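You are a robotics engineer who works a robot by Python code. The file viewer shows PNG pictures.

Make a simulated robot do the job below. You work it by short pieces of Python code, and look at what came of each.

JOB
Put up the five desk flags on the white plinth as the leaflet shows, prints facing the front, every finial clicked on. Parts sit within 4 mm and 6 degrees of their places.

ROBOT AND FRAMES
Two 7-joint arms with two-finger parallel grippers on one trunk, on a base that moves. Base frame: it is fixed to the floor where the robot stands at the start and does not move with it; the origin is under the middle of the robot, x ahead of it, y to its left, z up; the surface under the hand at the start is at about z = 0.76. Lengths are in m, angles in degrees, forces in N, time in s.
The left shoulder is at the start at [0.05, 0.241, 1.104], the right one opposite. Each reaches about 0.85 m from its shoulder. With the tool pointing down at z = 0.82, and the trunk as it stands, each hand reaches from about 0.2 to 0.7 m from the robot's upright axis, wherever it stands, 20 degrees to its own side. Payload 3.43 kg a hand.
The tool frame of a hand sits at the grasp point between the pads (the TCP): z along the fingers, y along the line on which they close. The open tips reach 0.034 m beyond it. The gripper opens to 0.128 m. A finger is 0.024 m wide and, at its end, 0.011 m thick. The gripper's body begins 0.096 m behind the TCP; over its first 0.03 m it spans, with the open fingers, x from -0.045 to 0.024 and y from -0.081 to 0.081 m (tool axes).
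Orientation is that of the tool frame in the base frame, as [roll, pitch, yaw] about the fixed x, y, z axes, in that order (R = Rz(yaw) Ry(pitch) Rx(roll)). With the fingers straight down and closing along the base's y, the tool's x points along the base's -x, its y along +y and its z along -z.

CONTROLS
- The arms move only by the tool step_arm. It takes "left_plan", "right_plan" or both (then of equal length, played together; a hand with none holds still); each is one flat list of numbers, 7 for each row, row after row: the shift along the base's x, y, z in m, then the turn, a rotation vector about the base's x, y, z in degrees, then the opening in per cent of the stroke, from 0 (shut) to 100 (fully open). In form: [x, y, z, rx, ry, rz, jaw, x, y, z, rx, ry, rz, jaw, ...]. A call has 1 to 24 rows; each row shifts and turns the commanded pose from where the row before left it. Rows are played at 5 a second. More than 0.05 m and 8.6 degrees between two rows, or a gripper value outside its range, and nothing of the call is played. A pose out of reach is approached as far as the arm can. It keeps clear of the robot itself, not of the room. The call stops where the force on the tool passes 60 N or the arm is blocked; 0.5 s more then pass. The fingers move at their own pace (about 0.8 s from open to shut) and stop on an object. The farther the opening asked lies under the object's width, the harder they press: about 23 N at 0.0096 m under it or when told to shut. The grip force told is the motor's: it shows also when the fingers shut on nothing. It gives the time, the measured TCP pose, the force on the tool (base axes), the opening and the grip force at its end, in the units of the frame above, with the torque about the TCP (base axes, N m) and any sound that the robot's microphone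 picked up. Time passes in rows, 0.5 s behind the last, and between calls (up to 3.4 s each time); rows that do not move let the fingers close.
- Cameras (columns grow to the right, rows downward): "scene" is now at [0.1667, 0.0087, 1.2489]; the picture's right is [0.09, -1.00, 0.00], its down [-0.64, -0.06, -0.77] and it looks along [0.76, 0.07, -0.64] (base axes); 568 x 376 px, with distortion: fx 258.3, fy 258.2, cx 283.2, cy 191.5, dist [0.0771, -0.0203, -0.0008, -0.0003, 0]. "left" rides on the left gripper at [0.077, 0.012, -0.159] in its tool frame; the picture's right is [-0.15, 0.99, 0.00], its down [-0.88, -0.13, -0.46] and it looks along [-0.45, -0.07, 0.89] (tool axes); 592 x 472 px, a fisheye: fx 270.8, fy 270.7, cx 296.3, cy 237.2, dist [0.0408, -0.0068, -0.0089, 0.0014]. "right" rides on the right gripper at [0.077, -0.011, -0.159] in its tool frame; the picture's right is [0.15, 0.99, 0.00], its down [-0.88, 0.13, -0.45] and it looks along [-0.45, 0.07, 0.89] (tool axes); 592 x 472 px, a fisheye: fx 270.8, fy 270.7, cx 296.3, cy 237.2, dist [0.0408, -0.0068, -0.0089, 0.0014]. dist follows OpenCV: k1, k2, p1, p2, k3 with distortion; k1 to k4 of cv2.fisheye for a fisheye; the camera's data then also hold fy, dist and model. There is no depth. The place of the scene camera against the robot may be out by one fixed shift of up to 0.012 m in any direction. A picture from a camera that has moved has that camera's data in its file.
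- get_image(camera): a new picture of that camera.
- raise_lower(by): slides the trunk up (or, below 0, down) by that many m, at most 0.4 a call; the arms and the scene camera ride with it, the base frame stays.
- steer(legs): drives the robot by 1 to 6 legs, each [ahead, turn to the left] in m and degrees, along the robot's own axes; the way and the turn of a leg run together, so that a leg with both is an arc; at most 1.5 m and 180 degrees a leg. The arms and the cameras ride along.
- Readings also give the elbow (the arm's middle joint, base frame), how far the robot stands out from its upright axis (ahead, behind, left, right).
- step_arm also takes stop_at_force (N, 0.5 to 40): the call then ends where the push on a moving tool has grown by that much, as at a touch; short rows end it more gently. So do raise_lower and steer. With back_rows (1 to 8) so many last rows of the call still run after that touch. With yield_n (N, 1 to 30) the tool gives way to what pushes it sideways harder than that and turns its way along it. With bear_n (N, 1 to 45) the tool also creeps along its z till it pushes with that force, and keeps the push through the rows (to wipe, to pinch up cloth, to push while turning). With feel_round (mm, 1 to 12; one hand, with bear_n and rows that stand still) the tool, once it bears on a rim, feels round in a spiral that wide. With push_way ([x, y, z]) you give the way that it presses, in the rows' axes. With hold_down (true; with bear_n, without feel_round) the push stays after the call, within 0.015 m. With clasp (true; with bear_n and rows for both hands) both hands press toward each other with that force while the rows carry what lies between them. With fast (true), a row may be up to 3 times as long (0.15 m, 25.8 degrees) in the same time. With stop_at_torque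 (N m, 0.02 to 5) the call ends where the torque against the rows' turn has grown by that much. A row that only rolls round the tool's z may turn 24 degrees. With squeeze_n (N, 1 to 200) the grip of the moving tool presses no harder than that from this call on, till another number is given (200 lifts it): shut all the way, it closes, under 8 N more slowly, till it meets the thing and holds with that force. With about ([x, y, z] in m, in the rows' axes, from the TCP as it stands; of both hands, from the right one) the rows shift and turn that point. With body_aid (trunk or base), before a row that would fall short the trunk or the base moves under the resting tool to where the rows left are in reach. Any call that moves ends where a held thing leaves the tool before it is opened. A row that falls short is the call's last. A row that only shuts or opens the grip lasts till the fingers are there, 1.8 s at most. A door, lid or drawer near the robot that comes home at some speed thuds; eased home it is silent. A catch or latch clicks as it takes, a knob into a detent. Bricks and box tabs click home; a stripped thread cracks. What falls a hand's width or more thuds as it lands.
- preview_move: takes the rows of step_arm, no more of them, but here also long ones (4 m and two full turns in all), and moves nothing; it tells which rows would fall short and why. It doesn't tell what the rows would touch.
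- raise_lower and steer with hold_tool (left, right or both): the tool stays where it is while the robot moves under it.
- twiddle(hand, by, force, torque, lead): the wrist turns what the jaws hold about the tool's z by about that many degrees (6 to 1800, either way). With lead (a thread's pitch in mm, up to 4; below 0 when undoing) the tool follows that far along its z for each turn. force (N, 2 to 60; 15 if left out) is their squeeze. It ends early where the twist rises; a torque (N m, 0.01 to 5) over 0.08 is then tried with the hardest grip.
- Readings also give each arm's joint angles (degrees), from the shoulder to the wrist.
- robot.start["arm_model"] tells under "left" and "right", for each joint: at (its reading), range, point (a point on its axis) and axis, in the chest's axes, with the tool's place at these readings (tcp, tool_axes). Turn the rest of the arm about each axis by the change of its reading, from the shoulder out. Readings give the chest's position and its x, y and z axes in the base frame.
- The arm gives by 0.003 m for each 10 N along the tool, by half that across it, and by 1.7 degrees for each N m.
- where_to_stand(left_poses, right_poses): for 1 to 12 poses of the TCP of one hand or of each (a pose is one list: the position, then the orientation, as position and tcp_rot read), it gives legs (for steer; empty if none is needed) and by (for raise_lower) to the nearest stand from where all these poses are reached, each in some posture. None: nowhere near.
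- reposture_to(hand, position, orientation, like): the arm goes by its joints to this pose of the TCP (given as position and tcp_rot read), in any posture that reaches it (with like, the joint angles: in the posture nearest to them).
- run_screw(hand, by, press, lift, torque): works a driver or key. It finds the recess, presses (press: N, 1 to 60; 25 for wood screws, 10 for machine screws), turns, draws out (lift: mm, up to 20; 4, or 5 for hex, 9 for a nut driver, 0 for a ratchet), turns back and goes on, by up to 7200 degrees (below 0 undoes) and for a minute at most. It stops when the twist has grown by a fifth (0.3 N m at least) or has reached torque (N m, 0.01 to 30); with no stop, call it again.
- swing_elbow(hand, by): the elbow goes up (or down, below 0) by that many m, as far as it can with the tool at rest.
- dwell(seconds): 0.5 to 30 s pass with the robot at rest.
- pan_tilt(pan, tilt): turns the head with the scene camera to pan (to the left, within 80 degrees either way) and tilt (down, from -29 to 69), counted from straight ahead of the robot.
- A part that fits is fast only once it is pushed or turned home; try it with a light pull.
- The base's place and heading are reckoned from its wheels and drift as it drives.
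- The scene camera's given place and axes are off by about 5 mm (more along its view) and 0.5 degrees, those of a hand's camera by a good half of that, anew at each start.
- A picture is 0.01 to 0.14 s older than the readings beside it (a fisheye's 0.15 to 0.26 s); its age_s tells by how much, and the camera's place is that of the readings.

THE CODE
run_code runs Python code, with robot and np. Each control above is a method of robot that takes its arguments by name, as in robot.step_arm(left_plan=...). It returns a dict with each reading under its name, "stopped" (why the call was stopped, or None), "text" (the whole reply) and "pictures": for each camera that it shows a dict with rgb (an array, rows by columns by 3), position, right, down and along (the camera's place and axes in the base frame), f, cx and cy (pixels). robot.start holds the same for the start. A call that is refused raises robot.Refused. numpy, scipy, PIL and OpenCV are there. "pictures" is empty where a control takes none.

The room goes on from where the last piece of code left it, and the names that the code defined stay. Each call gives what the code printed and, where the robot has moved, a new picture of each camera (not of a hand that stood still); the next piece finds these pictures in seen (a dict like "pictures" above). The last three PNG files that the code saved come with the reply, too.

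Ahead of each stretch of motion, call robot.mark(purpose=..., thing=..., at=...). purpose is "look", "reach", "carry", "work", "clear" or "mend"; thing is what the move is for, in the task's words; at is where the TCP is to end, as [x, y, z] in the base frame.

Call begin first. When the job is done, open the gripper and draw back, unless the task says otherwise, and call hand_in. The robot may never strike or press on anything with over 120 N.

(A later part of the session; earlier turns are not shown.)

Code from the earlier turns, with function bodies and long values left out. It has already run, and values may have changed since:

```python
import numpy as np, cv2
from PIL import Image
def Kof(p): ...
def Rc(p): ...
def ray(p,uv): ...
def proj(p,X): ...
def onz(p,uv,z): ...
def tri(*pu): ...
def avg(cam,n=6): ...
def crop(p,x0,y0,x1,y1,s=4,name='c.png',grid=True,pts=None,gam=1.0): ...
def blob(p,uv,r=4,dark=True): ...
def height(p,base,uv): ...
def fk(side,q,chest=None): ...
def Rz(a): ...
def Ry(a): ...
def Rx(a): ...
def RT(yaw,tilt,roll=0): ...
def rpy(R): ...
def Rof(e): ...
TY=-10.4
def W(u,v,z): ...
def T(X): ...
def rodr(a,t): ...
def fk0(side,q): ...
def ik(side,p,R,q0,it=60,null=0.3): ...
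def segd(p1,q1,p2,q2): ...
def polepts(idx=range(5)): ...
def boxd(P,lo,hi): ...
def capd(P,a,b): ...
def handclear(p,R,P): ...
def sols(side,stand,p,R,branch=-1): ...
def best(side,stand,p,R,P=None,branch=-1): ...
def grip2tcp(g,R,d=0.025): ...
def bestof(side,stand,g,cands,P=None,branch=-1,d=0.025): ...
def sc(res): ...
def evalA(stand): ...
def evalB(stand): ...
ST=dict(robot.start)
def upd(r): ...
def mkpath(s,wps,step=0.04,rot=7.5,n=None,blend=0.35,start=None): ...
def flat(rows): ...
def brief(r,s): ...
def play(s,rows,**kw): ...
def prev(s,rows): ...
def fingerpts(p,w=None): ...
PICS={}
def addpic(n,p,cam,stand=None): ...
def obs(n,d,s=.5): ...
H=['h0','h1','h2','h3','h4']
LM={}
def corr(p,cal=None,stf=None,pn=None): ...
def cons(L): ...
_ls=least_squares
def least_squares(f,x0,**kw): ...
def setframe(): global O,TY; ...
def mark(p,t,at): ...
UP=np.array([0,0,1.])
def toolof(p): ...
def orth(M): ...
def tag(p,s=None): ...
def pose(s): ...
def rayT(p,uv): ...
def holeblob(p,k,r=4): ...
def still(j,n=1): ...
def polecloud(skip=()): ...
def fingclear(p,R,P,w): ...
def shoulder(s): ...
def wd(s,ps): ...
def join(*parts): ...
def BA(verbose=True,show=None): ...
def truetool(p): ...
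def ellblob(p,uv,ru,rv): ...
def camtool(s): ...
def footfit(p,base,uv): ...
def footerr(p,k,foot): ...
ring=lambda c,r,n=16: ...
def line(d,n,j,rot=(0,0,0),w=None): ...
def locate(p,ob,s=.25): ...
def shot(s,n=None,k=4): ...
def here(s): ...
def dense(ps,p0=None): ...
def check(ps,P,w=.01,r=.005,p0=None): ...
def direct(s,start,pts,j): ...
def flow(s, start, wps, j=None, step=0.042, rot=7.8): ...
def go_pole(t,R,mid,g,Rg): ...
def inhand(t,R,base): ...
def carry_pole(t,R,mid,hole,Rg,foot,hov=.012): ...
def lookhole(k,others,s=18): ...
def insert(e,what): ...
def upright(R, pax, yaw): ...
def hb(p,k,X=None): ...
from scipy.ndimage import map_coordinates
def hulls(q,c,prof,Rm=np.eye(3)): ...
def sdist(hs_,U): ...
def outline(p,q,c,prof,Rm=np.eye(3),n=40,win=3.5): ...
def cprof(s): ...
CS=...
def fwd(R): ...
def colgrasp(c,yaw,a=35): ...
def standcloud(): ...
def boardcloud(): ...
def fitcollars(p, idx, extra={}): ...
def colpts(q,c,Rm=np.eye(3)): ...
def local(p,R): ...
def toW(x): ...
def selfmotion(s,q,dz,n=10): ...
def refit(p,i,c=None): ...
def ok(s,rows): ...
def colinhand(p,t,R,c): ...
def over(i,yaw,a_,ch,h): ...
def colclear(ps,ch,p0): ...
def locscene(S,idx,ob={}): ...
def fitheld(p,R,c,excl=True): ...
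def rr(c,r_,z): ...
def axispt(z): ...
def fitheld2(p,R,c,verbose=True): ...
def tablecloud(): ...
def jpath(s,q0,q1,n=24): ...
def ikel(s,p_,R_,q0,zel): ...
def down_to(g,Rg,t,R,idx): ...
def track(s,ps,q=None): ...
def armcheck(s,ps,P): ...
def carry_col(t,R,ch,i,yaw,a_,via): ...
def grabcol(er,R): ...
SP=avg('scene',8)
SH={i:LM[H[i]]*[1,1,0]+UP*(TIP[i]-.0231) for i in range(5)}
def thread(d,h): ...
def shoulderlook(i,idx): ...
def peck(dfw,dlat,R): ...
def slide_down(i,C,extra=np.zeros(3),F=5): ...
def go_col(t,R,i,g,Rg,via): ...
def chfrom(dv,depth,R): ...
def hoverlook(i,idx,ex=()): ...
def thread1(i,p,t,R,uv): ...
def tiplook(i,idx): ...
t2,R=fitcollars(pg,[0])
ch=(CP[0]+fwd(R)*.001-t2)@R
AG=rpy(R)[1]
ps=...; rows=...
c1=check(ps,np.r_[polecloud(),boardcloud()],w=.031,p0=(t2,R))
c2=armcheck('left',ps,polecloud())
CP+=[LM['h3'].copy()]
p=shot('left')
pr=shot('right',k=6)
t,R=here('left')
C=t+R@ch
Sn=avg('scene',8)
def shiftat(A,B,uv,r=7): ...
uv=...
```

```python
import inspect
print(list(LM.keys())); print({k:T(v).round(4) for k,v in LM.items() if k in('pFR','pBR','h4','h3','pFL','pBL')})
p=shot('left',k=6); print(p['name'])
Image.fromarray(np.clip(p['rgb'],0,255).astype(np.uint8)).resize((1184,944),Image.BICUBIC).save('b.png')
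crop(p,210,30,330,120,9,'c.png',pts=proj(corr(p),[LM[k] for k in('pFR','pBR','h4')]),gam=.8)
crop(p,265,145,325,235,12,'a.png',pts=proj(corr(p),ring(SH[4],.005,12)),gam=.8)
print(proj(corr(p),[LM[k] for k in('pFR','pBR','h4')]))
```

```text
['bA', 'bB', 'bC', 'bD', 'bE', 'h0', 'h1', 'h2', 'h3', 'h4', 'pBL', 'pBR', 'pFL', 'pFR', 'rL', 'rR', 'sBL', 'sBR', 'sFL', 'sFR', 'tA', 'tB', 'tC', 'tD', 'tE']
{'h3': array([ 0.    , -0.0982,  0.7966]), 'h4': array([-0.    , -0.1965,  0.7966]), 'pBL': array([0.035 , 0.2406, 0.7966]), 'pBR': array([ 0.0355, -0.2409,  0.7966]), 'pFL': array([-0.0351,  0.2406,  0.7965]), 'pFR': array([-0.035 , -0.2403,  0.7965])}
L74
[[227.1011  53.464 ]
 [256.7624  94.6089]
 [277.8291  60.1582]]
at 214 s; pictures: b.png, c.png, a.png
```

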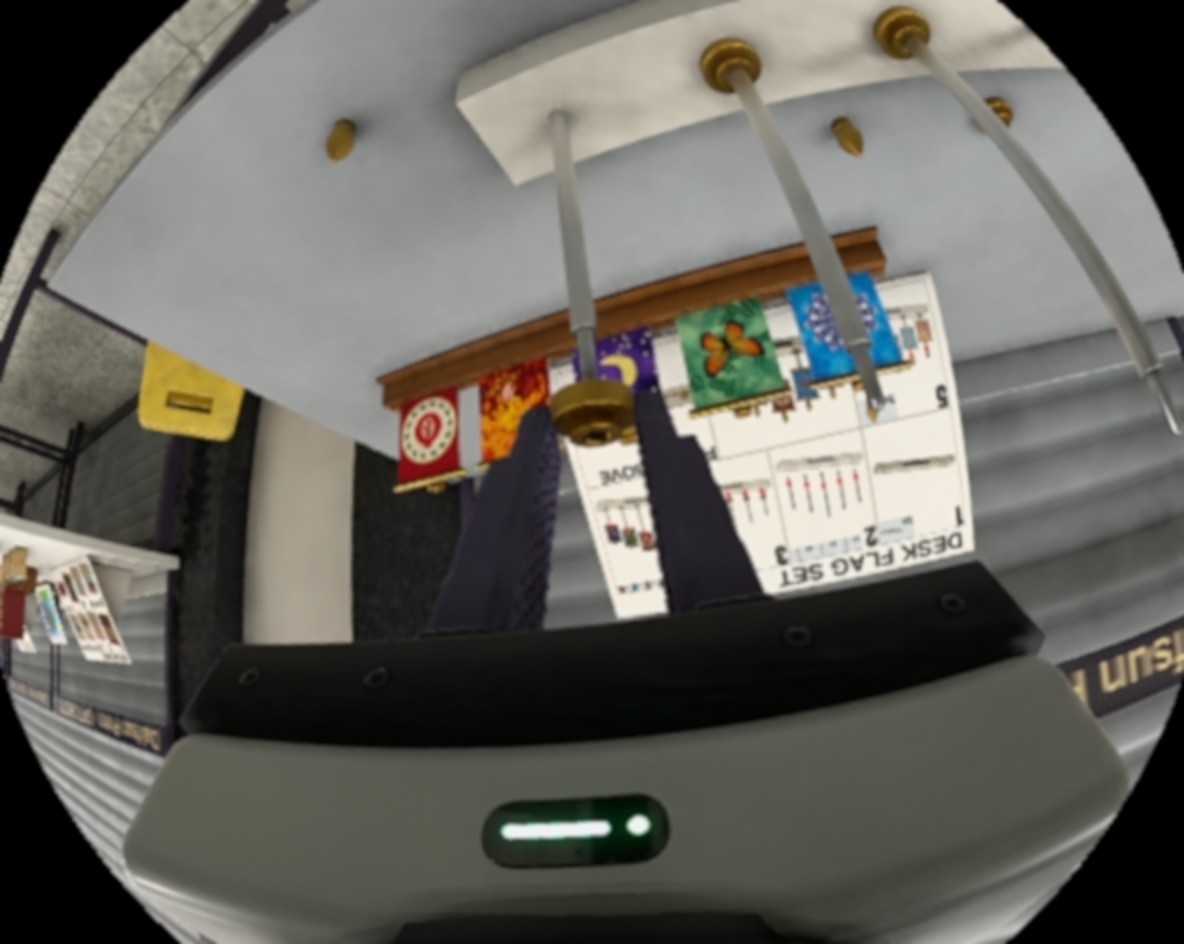

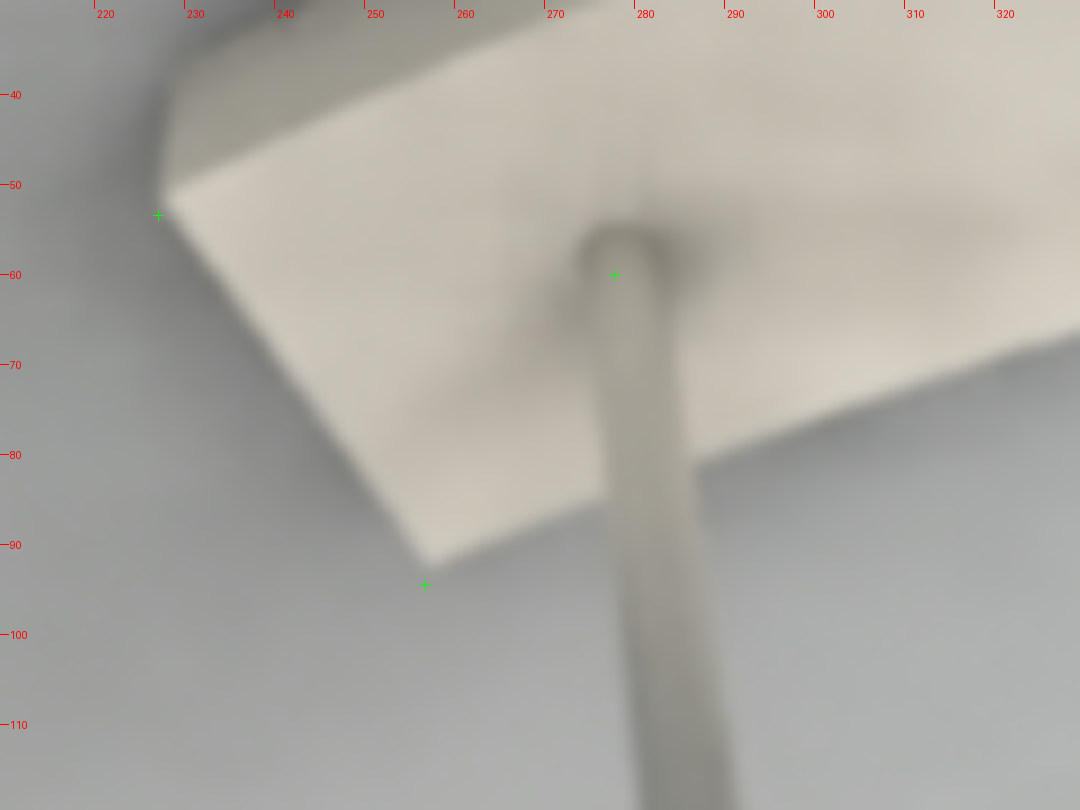

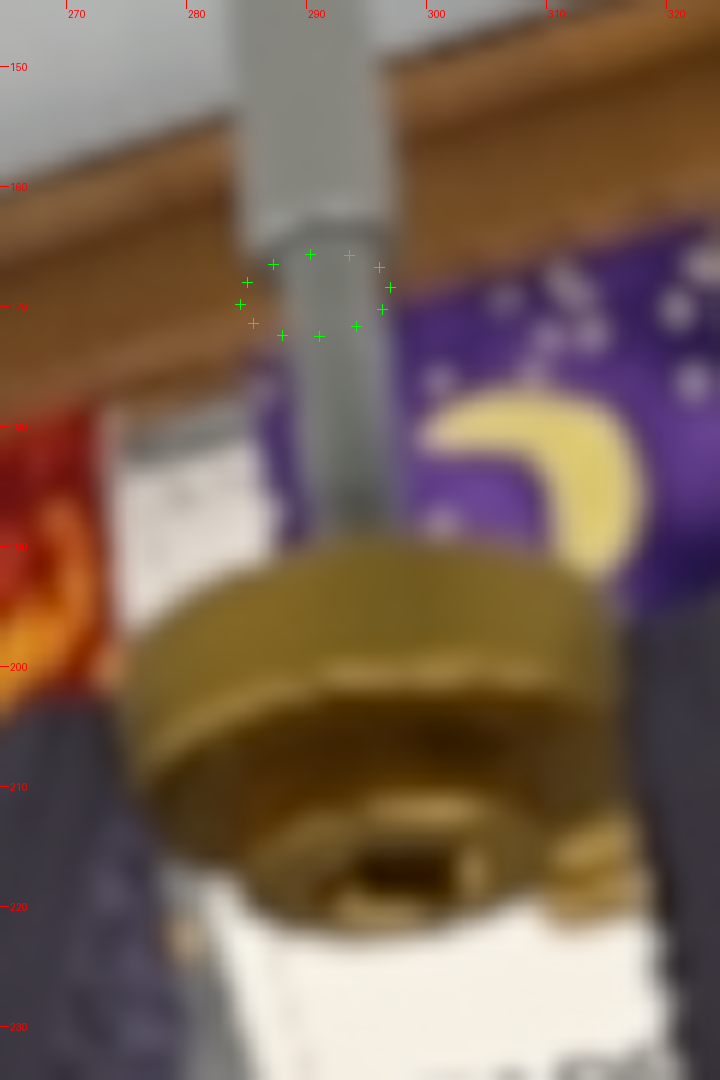

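```python
t,R=fitcollars(p,[7,6],extra={'pFR':(227.7,51.2),'pBR':(257.2,92.6),'h4':(278.6,58.2)})
print(proj(corr(p),[LM[k] for k in('pFR','pBR','h4')]), proj(corr(p),SH[4]))
print(T(t),T(np.array(ST['left_position'])),rpy(R),ST['left_tcp_rot'])
X=onz(corr(p),(291.6,165.9),SH[4][2]); C=t+R@ch; print(T(X),T(C),(X-C)@Rz(rpy(R)[2]-180)*1000, ch)
```

```text
pts [(7, 36, np.float64(0.25)), (6, 34, np.float64(0.33))] pn [ 1.3 -0.5  0.4] [-0.09 -0.02 -0.09]
[[227.1261  51.9824]
 [256.9053  93.3039]
 [277.995   58.6915]] [290.8474 167.5607]
[-0.0157 -0.1922  1.0086] [-0.0156 -0.1918  1.0076] [-179.952    44.1434  153.6586] [179.8, 44.0, 153.4]
[-0.0019 -0.1951  0.9469] [ 0.0009 -0.1963  0.9765] [ -3.0094   0.4127 -29.5554] [0.0101 0.0004 0.035 ]
at 214 s; pictures: none, as the robot has not moved
```

```python
r=thread1(4,p,t,R,(291.5,166.6))
p,t,R,C=tiplook(4,[7,6])
```

```text
[-0.001  -0.1955  0.9469] [ 0.0009 -0.1963  0.9765] [ -2.0532   0.2153 -29.5554]
left stop: None T [-0.0182 -0.1904  0.9821] rpy [179.7, 44.3, 153.3] F [-0.5, 0.1, 0.8] M [-0.01, -0.03, 0.04] w 0.0286 22.6 q [91.1, -2.3, -95.3, 103.5, 47.1, -95.7, 103.7] el [-0.05   0.121  1.176] cz 1.1745
   > left joints allow a turn about the tool's z of: [220.0, -120.0]
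pts [(7, 37, np.float64(0.25)), (6, 38, np.float64(0.39))] pn [-1.2  0.6 -0.8] [-0.01 -0.03 -0.07]
collar [-0.0008 -0.1947  0.9498] over shoulder 0.0029
at 216 s; pictures: scene, left, a.png
```

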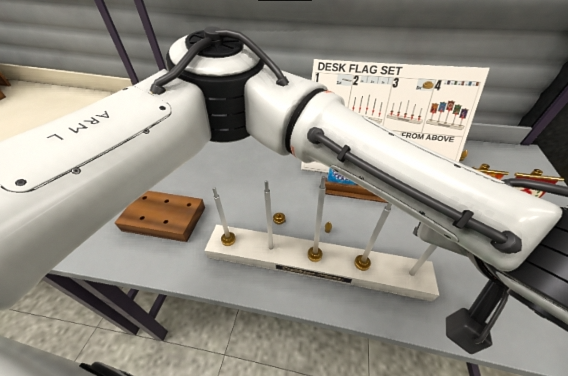

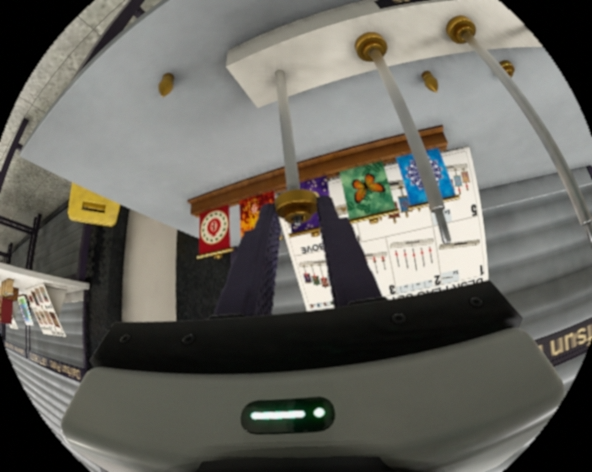

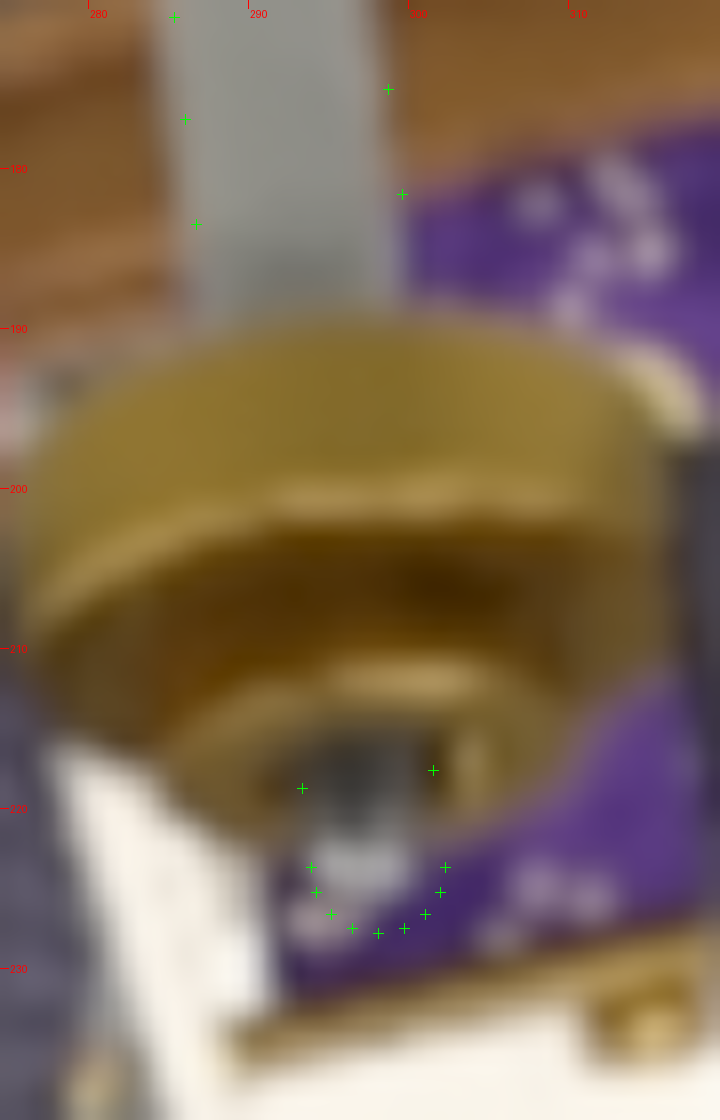

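```python
pr=shot('right',k=10); c0=proj(corr(pr),C); print(c0, pr['position'])
x,y=int(c0[0]),int(c0[1])
pts=np.r_[proj(corr(pr),ring(C,.0155,12)),proj(corr(pr),[C-UP*z for z in(.02,.04,.06)])]
crop(pr,x-25,y-25,x+25,y+35,16,'a.png',pts=pts,gam=.8)
crop(pr,x-25,y-25,x+25,y+35,16,'b.png',gam=.8)
```

```text
[512.3526 121.12  ] [ 0.2111 -0.2205  1.2807]
at 216 s; pictures: a.png, b.png
```

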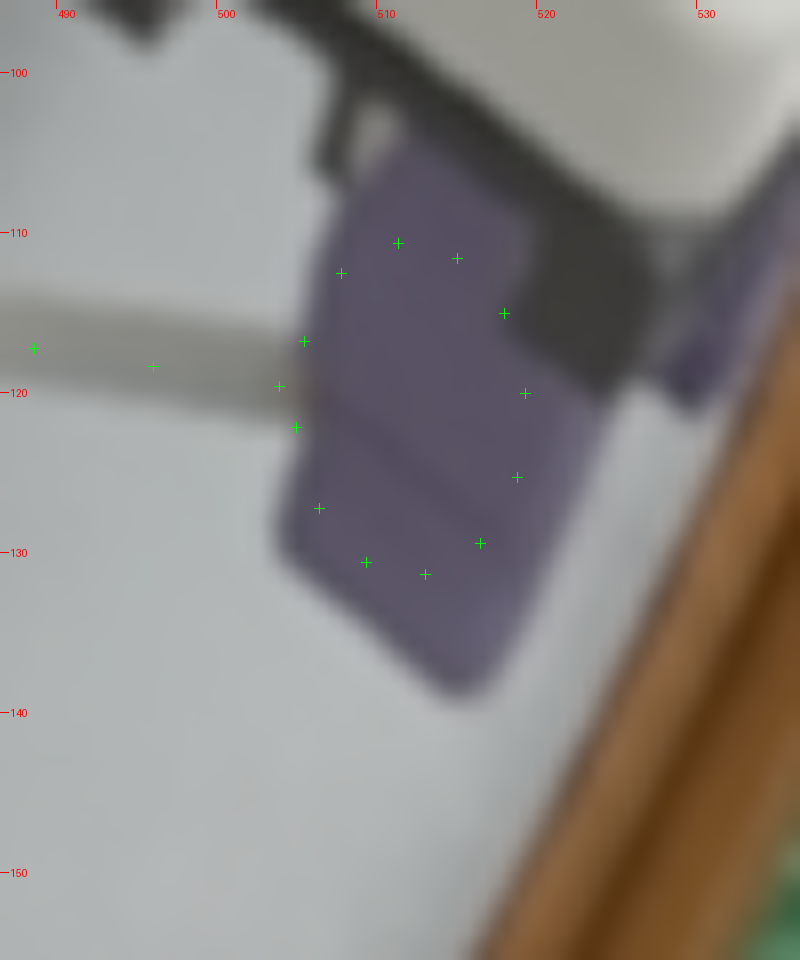

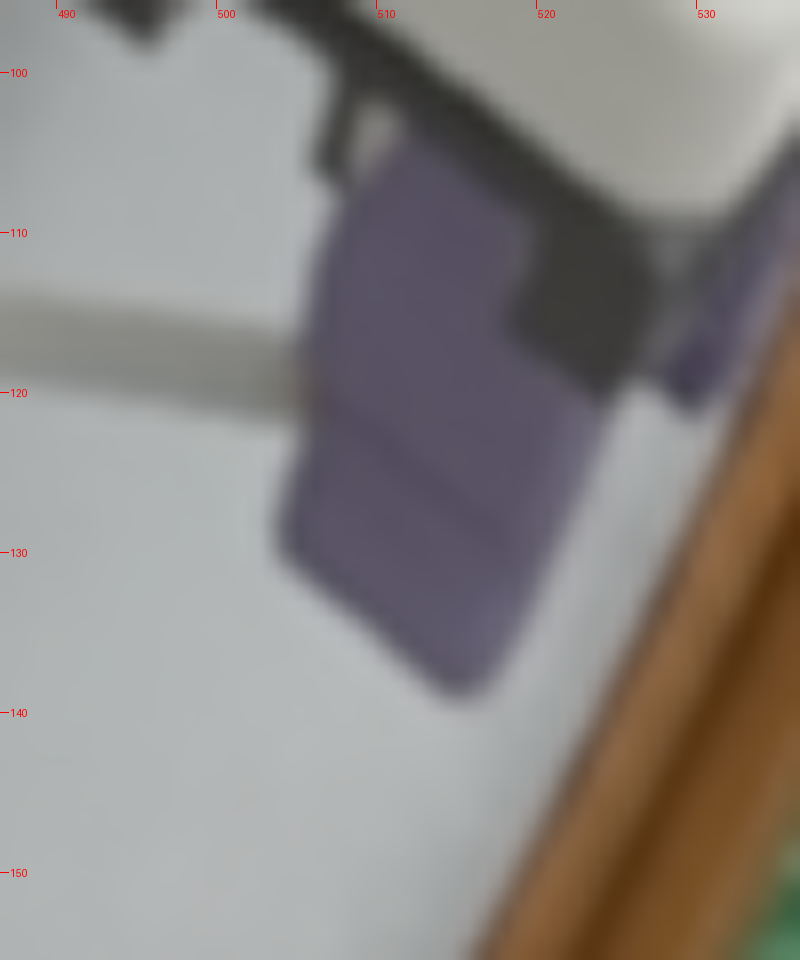

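```python
d=-.0006*R[:,1]-.0006*fwd(R); d[2]=0
rows=np.r_[line(d,1,0),still(0),line(-UP*.010,10,0)]; ok('left',rows)
r=play('left',rows,stop_at_force=3)
p,t,R,C=tiplook(4,[7,6])
```

```text
left stop: stopped in row 8 (left hand): the force on the tool changed by as much as was asked; the commanded pose now lies on the row's line, as far along as the tool got T [-0.0181 -0.1919  0.9787] rpy [179.8, 44.1, 153.4] F [-0.7, 0.1, 1.2] M [0.01, -0.03, -0.01] w 0.0286 23.4 q [91.2, -2.8, -96.1, 103.2, 47.1, -95.2, 104.3] el [-0.051  0.122  1.18 ] cz 1.1769
   > left joints allow a turn about the tool's z of: [220.0, -120.0]
   > stopped in row 8 (left hand): the force on the tool changed by as much as was asked; the commanded pose now lies on the row's line, as far along as the tool got
pts [(7, 37, np.float64(0.26)), (6, 38, np.float64(0.39))] pn [-0.4  0.2 -2.2] [ 0.    0.06 -0.07]
collar [-0.0016 -0.196   0.9463] over shoulder -0.0006
at 218 s; pictures: scene, a.png
```

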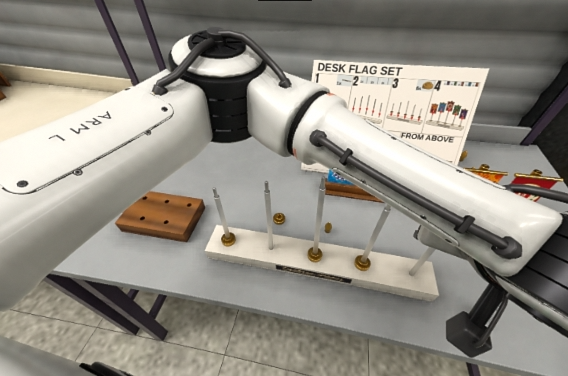

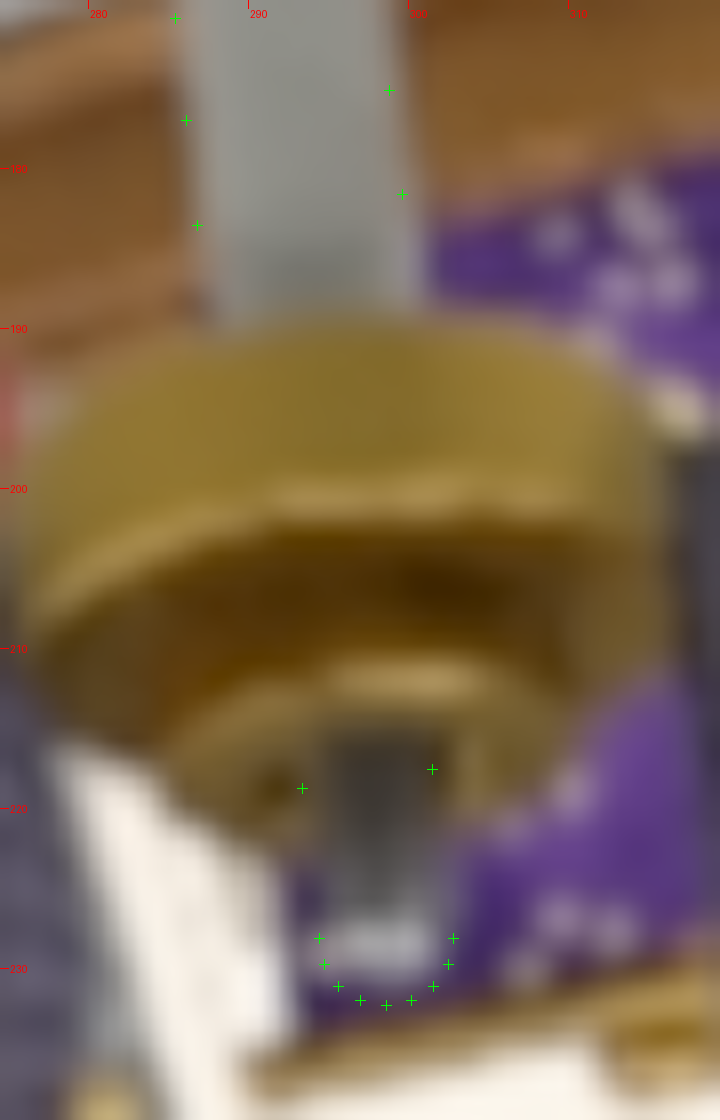

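```python
d=.00045*R[:,1]; d[2]=0
rows=np.r_[line(UP*.0025+d,1,0),still(0),line(-UP*.009,9,0)]; ok('left',rows)
r=play('left',rows,stop_at_force=3)
p,t,R,C=tiplook(4,[7,6])
```

```text
left stop: stopped in row 9 (left hand): the force on the tool changed by as much as was asked; the commanded pose now lies on the row's line, as far along as the tool got T [-0.0175 -0.1918  0.9794] rpy [179.8, 44.1, 153.4] F [0.5, 0.2, -0.1] M [0.0, -0.01, -0.01] w 0.0286 23.5 q [91.1, -2.4, -96.0, 103.4, 46.9, -95.2, 104.2] el [-0.05   0.122  1.178] cz 1.1769
   > left joints allow a turn about the tool's z of: [220.0, -120.0]
   > stopped in row 9 (left hand): the force on the tool changed by as much as was asked; the commanded pose now lies on the row's line, as far along as the tool got
pts [(7, 37, np.float64(0.25)), (6, 38, np.float64(0.47))] pn [-0.3 -0.  -0.5] [-0.    0.02 -0.07]
collar [-0.0009 -0.195   0.9467] over shoulder -0.0002
at 220 s; pictures: scene, a.png
```

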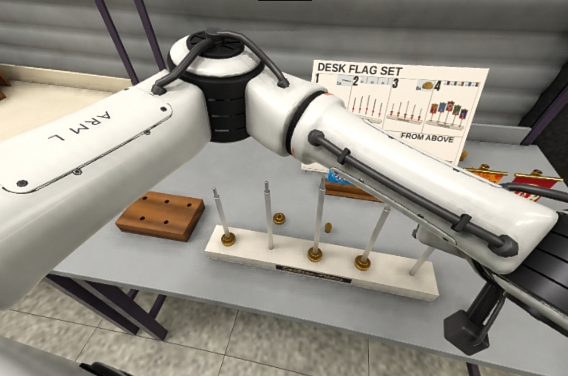

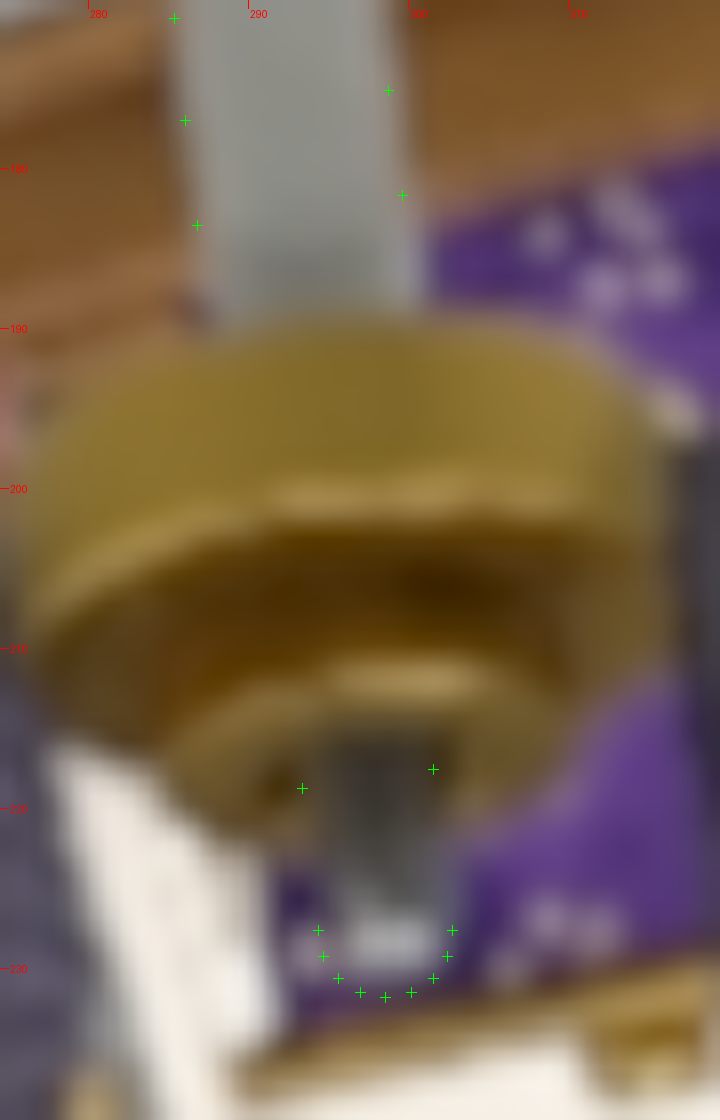

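```python
print(list(PICS.keys())[-6:])
from scipy.ndimage import map_coordinates
def shaft(p,i,zs):
    q=corr(p); out=[]
    a=np.asarray(p['rgb'],float)
    for z in zs:
        P=LM[H[i]]*[1,1,0]+UP*z; c=proj(q,P); k=270.8/np.linalg.norm(P-q['position'])
        xs=np.arange(-.009*k,.009*k,.05); 
        prof=np.stack([np.mean([map_coordinates(a[...,ch_],[np.full_like(xs,c[1]+dv),c[0]+xs+dv*.08],order=3) for dv in(-1,0,1)],0) for ch_ in range(3)],1)
        g=np.linalg.norm(np.gradient(prof,axis=0),axis=1); m=len(xs)//2
        L=np.abs(xs+.005*k)<.0025*k; Rr=np.abs(xs-.005*k)<.0025*k
        l=xs[L][g[L].argmax()]; r_=xs[Rr][g[Rr].argmax()]
        out.append((round(z,3),round(c[1]),round((l+r_)/2/k*1000,2),round((r_-l)/k*1000,1),round(c[0]+(l+r_)/2,2)))
    return out
for n in [k for k in PICS if k[0]=='L'][-4:]:
    print(n,shaft(PICS[n],4,[.81,.83,.86,.89,.91,.92,.925]))
ims=[]
for n in [k for k in PICS if k[0]=='L'][-4:]:
    crop(PICS[n],280,205,315,240,12,'t.png',gam=.6); ims.append(np.array(Image.open('t.png')))
Image.fromarray(np.vstack([np.hstack(ims[:2]),np.hstack(ims[2:])])).save('a.png')
```

```text
['S60', 'L74', 'L75', 'R76', 'L77', 'L78']
L74 [(0.81, 65, np.float64(1.89), np.float64(9.8), np.float64(280.42)), (0.83, 76, np.float64(0.62), np.float64(10.7), np.float64(280.63)), (0.86, 94, np.float64(-0.31), np.float64(7.6), np.float64(281.94)), (0.89, 116, np.float64(0.79), np.float64(9.9), np.float64(285.65)), (0.91, 132, np.float64(0.81), np.float64(9.9), np.float64(287.66)), (0.92, 141, np.float64(0.72), np.float64(10.0), np.float64(288.62)), (0.925, 146, np.float64(0.91), np.float64(10.0), np.float64(289.39))]
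L75 [(0.81, 82, np.float64(2.06), np.float64(9.2), np.float64(281.33)), (0.83, 94, np.float64(0.86), np.float64(9.8), np.float64(281.74)), (0.86, 115, np.float64(0.86), np.float64(9.8), np.float64(284.33)), (0.89, 140, np.float64(0.92), np.float64(10.1), np.float64(287.4)), (0.91, 159, np.float64(0.7), np.float64(9.7), np.float64(289.4)), (0.92, 169, np.float64(0.88), np.float64(10.7), np.float64(290.84)), (0.925, 174, np.float64(0.84), np.float64(11.1), np.float64(291.41))]
L77 [(0.81, 84, np.float64(1.89), np.float64(9.5), np.float64(283.17)), (0.83, 96, np.float64(0.58), np.float64(10.2), np.float64(283.52)), (0.86, 118, np.float64(0.48), np.float64(9.9), np.float64(286.08)), (0.89, 143, np.float64(0.47), np.float64(9.7), np.float64(289.15)), (0.91, 162, np.float64(1.22), np.float64(11.7), np.float64(292.38)), (0.92, 173, np.float64(0.34), np.float64(10.9), np.float64(292.55)), (0.925, 178, np.float64(0.31), np.float64(10.6), np.float64(293.15))]
L78 [(0.81, 84, np.float64(0.9), np.float64(11.4), np.float64(280.88)), (0.83, 96, np.float64(0.96), np.float64(10.1), np.float64(282.48)), (0.86, 118, np.float64(1.02), np.float64(9.5), np.float64(285.18)), (0.89, 143, np.float64(1.19), np.float64(10.2), np.float64(288.43)), (0.91, 162, np.float64(1.84), np.float64(11.2), np.float64(291.54)), (0.92, 172, np.float64(1.45), np.float64(10.8), np.float64(292.31)), (0.925, 177, np.float64(1.26), np.float64(11.0), np.float64(292.72))]
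at 220 s; pictures: t.png, a.png
```

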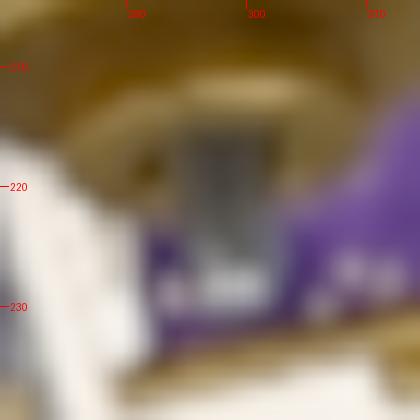

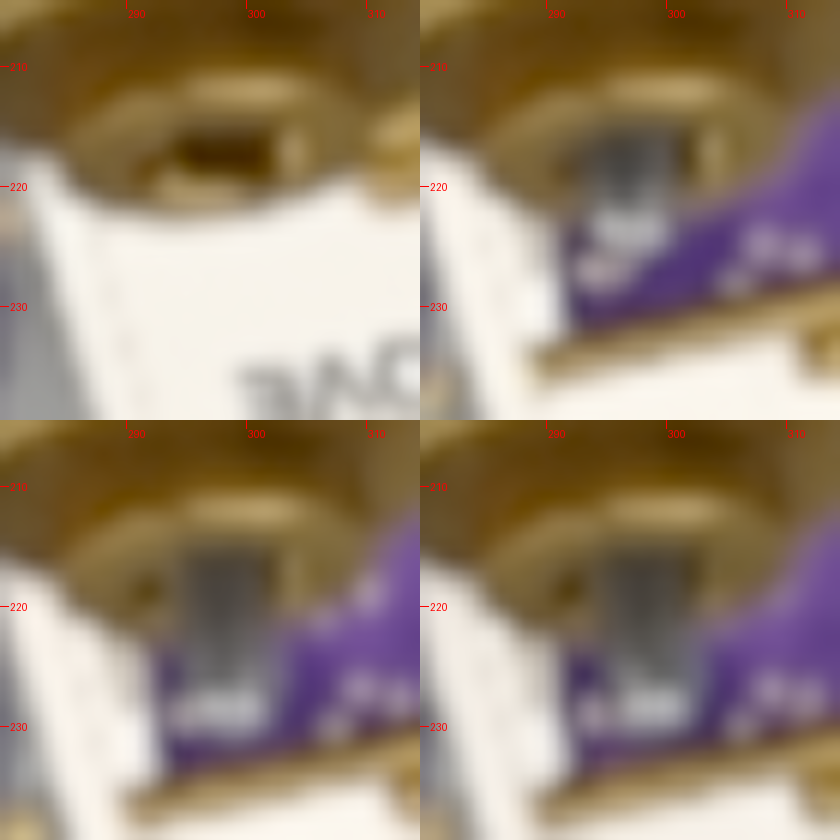

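```python
rows=np.r_[line(UP*.003,1,0),still(0,2)]
r=play('left',rows)
p,t,R,C=tiplook(4,[7,6]); print(shaft(p,4,[.83,.86,.89,.92,.925]))
```

```text
left stop: None T [-0.0175 -0.1911  0.9819] rpy [179.8, 44.1, 153.4] F [-0.1, 0.5, -0.2] M [-0.01, -0.03, -0.01] w 0.0286 23.3 q [91.2, -2.4, -95.7, 103.5, 47.2, -95.4, 104.0] el [-0.048  0.123  1.179] cz 1.1769
   > left joints allow a turn about the tool's z of: [220.0, -120.0]
pts [(7, 37, np.float64(0.26)), (6, 38, np.float64(0.46))] pn [-0.2 -0.  -0.4] [-0.01  0.03 -0.09]
collar [-0.001  -0.1947  0.9488] over shoulder 0.0019
[(0.83, 95, np.float64(0.9), np.float64(10.2), np.float64(282.17)), (0.86, 116, np.float64(0.66), np.float64(9.9), np.float64(284.48)), (0.89, 141, np.float64(0.9), np.float64(9.8), np.float64(287.71)), (0.92, 170, np.float64(0.94), np.float64(11.0), np.float64(291.21)), (0.925, 175, np.float64(0.74), np.float64(10.9), np.float64(291.58))]
at 221 s; pictures: scene, a.png
```

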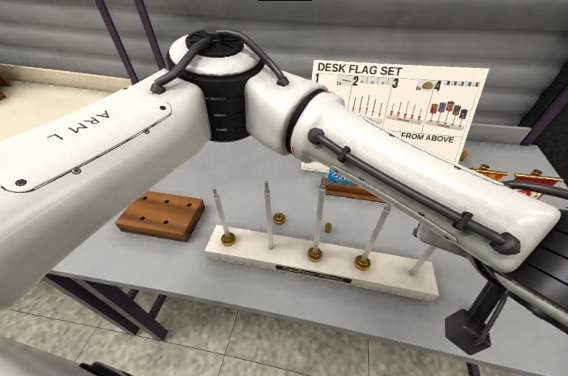

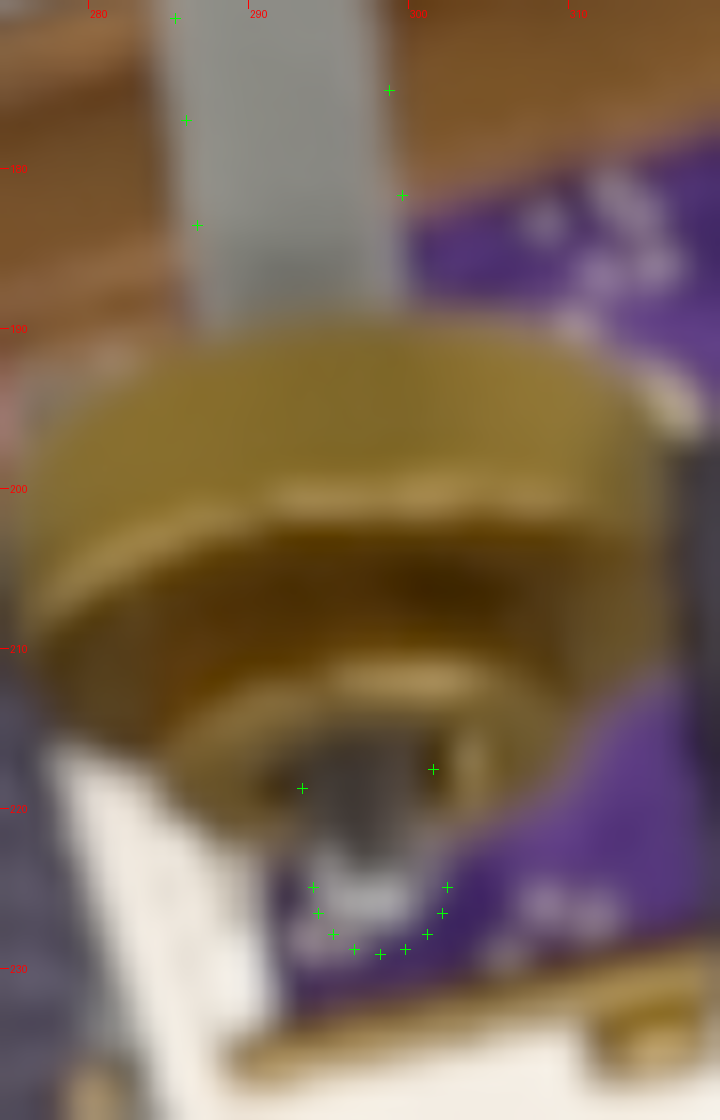

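```python
d=-.0002*R[:,1]; d[2]=0
rows=line(-UP*.009,9,0); rows[0,:3]+=d; ok('left',rows)
r=play('left',rows,stop_at_force=3)
p,t,R,C=tiplook(4,[7,6]); print(shaft(p,4,[.83,.86,.89,.92,.925]))
```

```text
left stop: stopped in row 6 (left hand): the force on the tool changed by as much as was asked; the commanded pose now lies on the row's line, as far along as the tool got T [-0.0188 -0.1891  0.9784] rpy [179.8, 44.1, 153.4] F [-0.5, 0.3, 0.0] M [0.01, 0.01, 0.01] w 0.0286 22.9 q [91.0, -2.4, -95.9, 103.6, 46.8, -95.4, 104.2] el [-0.048  0.125  1.178] cz 1.1769
   > left joints allow a turn about the tool's z of: [220.0, -120.0]
   > stopped in row 6 (left hand): the force on the tool changed by as much as was asked; the commanded pose now lies on the row's line, as far along as the tool got
pts [(7, 37, np.float64(0.23)), (6, 38, np.float64(0.43))] pn [ 0.4  0.6 -0.6] [-0.04 -0.02 -0.11]
collar [-0.0016 -0.1945  0.9464] over shoulder -0.0005
[(0.83, 97, np.float64(0.77), np.float64(9.7), np.float64(282.1)), (0.86, 119, np.float64(0.59), np.float64(9.9), np.float64(284.51)), (0.89, 144, np.float64(0.77), np.float64(9.8), np.float64(287.74)), (0.92, 173, np.float64(0.75), np.float64(11.0), np.float64(291.22)), (0.925, 178, np.float64(0.61), np.float64(10.7), np.float64(291.68))]
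at 223 s; pictures: scene, a.png
```

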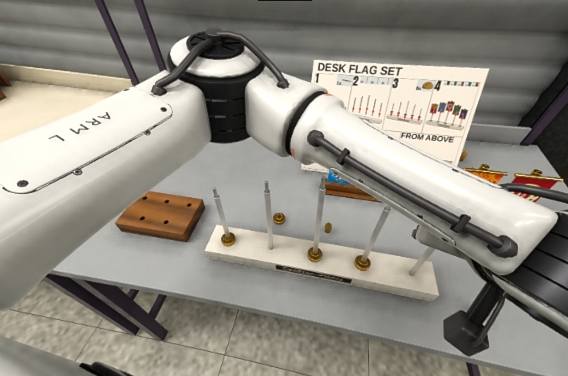

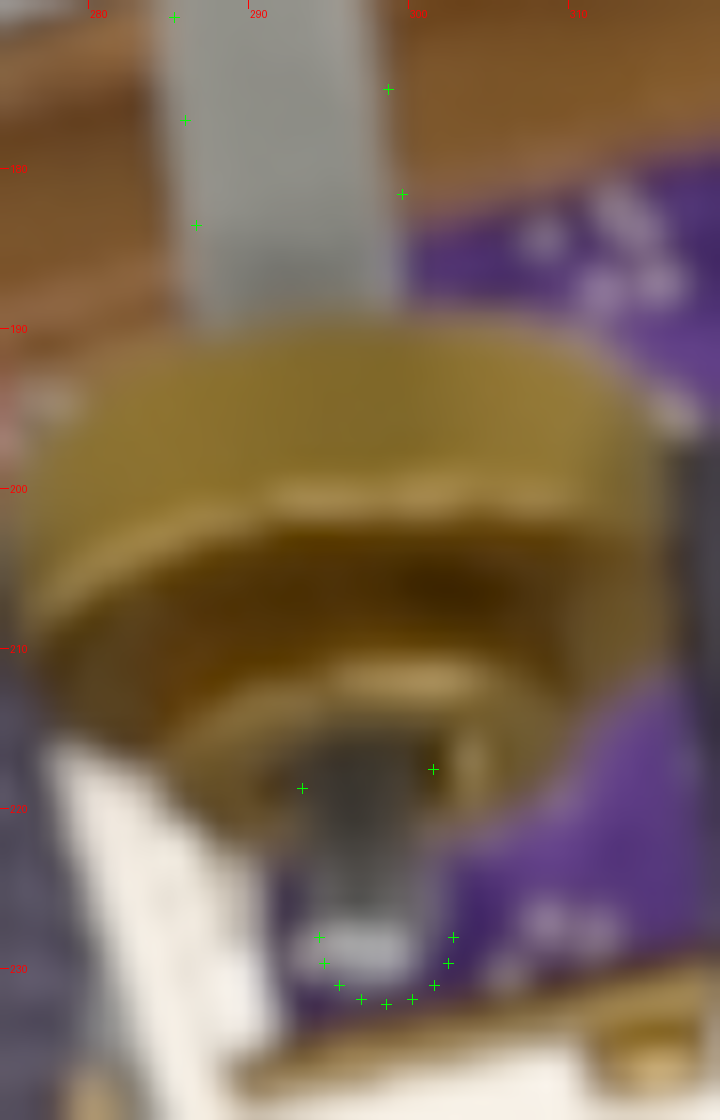

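```python
print(CS)
p4=PICS['L74']; q=corr(p4)
ims=[]
for i in(4,3,2):
    c=proj(q,SH[i]); x,y=int(c[0]),int(c[1])
    crop(p4,x-15,y-15,x+15,y+45,12,'t.png',pts=np.r_[proj(q,ring(SH[i],.005,12)),proj(q,[SH[i]+UP*.0242])],gam=.8); ims.append(np.array(Image.open('t.png')))
Image.fromarray(np.hstack([np.pad(i,((0,0),(0,360-i.shape[1]),(0,0))) for i in ims])).save('a.png')
```

```text
[0.0156 0.0084 0.0099 0.0141]
at 223 s; pictures: t.png, a.png
```

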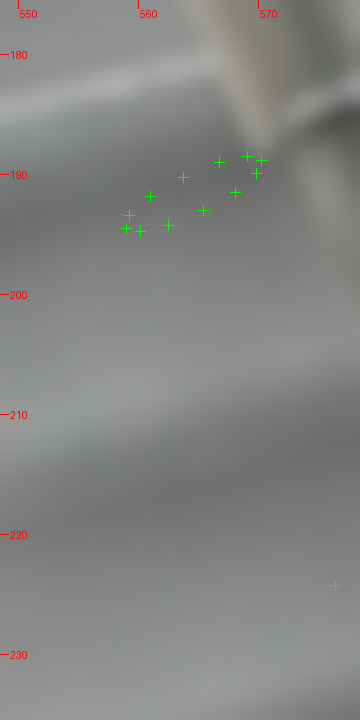

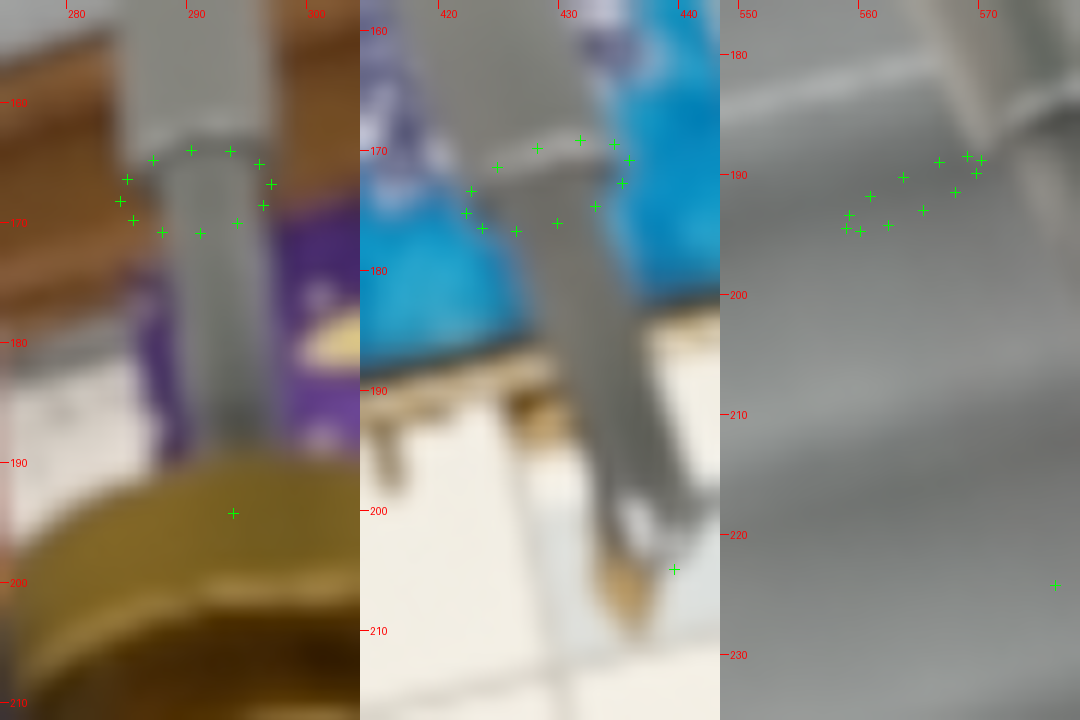

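```python
d=-.00035*R[:,1]+.001*fwd(R); d[2]=0
rows=np.r_[line(UP*.003,1,0),line(d,1,0),still(0),line(-UP*.009,9,0)]; ok('left',rows)
r=play('left',rows,stop_at_force=3)
p,t,R,C=tiplook(4,[7,6]); print(shaft(p,4,[.83,.86,.89,.92]))
```

```text
left stop: stopped in row 9 (left hand): the force on the tool changed by as much as was asked; the commanded pose now lies on the row's line, as far along as the tool got T [-0.0174 -0.1912  0.9789] rpy [179.8, 44.1, 153.4] F [-0.3, -0.4, 0.0] M [0.01, -0.02, 0.0] w 0.0286 22.6 q [90.8, -2.6, -95.8, 103.2, 46.7, -95.4, 104.0] el [-0.05   0.123  1.181] cz 1.1769
   > left joints allow a turn about the tool's z of: [220.0, -120.0]
   > stopped in row 9 (left hand): the force on the tool changed by as much as was asked; the commanded pose now lies on the row's line, as far along as the tool got
pts [(7, 37, np.float64(0.25)), (6, 38, np.float64(0.45))] pn [ 0.4  0.3 -1.2] [ 0.02  0.03 -0.14]
collar [-0.0011 -0.1955  0.9467] over shoulder -0.0002
[(0.83, 96, np.float64(1.09), np.float64(10.1), np.float64(283.34)), (0.86, 118, np.float64(0.64), np.float64(9.5), np.float64(285.51)), (0.89, 143, np.float64(1.08), np.float64(9.8), np.float64(289.04)), (0.92, 172, np.float64(1.1), np.float64(11.0), np.float64(292.61))]
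at 225 s; pictures: scene, a.png
```

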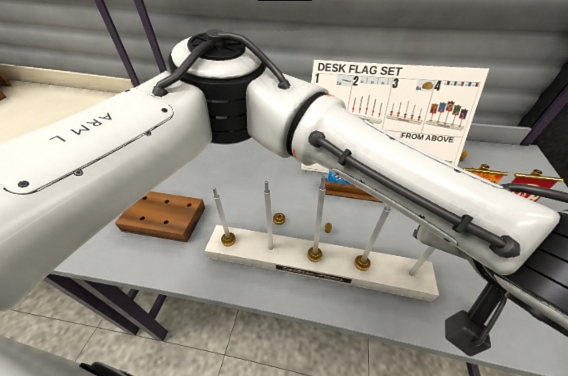

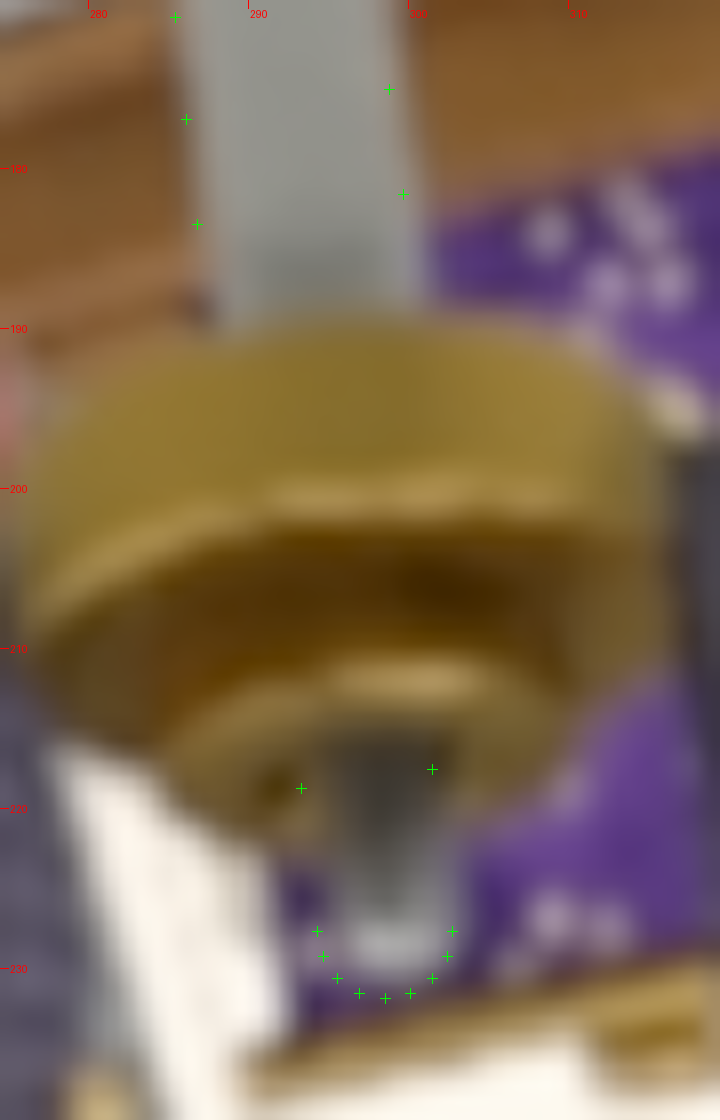

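```python
d=.0004*R[:,1]+.0004*fwd(R); d[2]=0
rows=np.r_[line(UP*.003,1,0),line(d,1,0),line(-UP*.0015,2,0),still(0)]; ok('left',rows)
r=play('left',rows)
p,t,R,C=tiplook(4,[7,6]); print(shaft(p,4,[.83,.86,.89,.92]))
```

```text
left stop: None T [-0.0182 -0.1915  0.9809] rpy [179.8, 44.1, 153.4] F [0.3, 0.2, -1.5] M [0.0, 0.03, 0.0] w 0.0286 22.6 q [91.0, -2.5, -95.5, 103.3, 46.9, -95.6, 103.8] el [-0.049  0.123  1.18 ] cz 1.1769
   > left joints allow a turn about the tool's z of: [220.0, -120.0]
pts [(7, 36, np.float64(0.2)), (6, 38, np.float64(0.47))] pn [ 0.3 -0.4 -0.7] [-0.04  0.02 -0.13]
collar [-0.0014 -0.1955  0.9488] over shoulder 0.0019
[(0.83, 95, np.float64(0.61), np.float64(10.1), np.float64(282.68)), (0.86, 116, np.float64(0.33), np.float64(9.0), np.float64(284.99)), (0.89, 141, np.float64(0.8), np.float64(10.2), np.float64(288.54)), (0.92, 170, np.float64(0.83), np.float64(10.8), np.float64(292.11))]
at 226 s; pictures: scene, a.png
```

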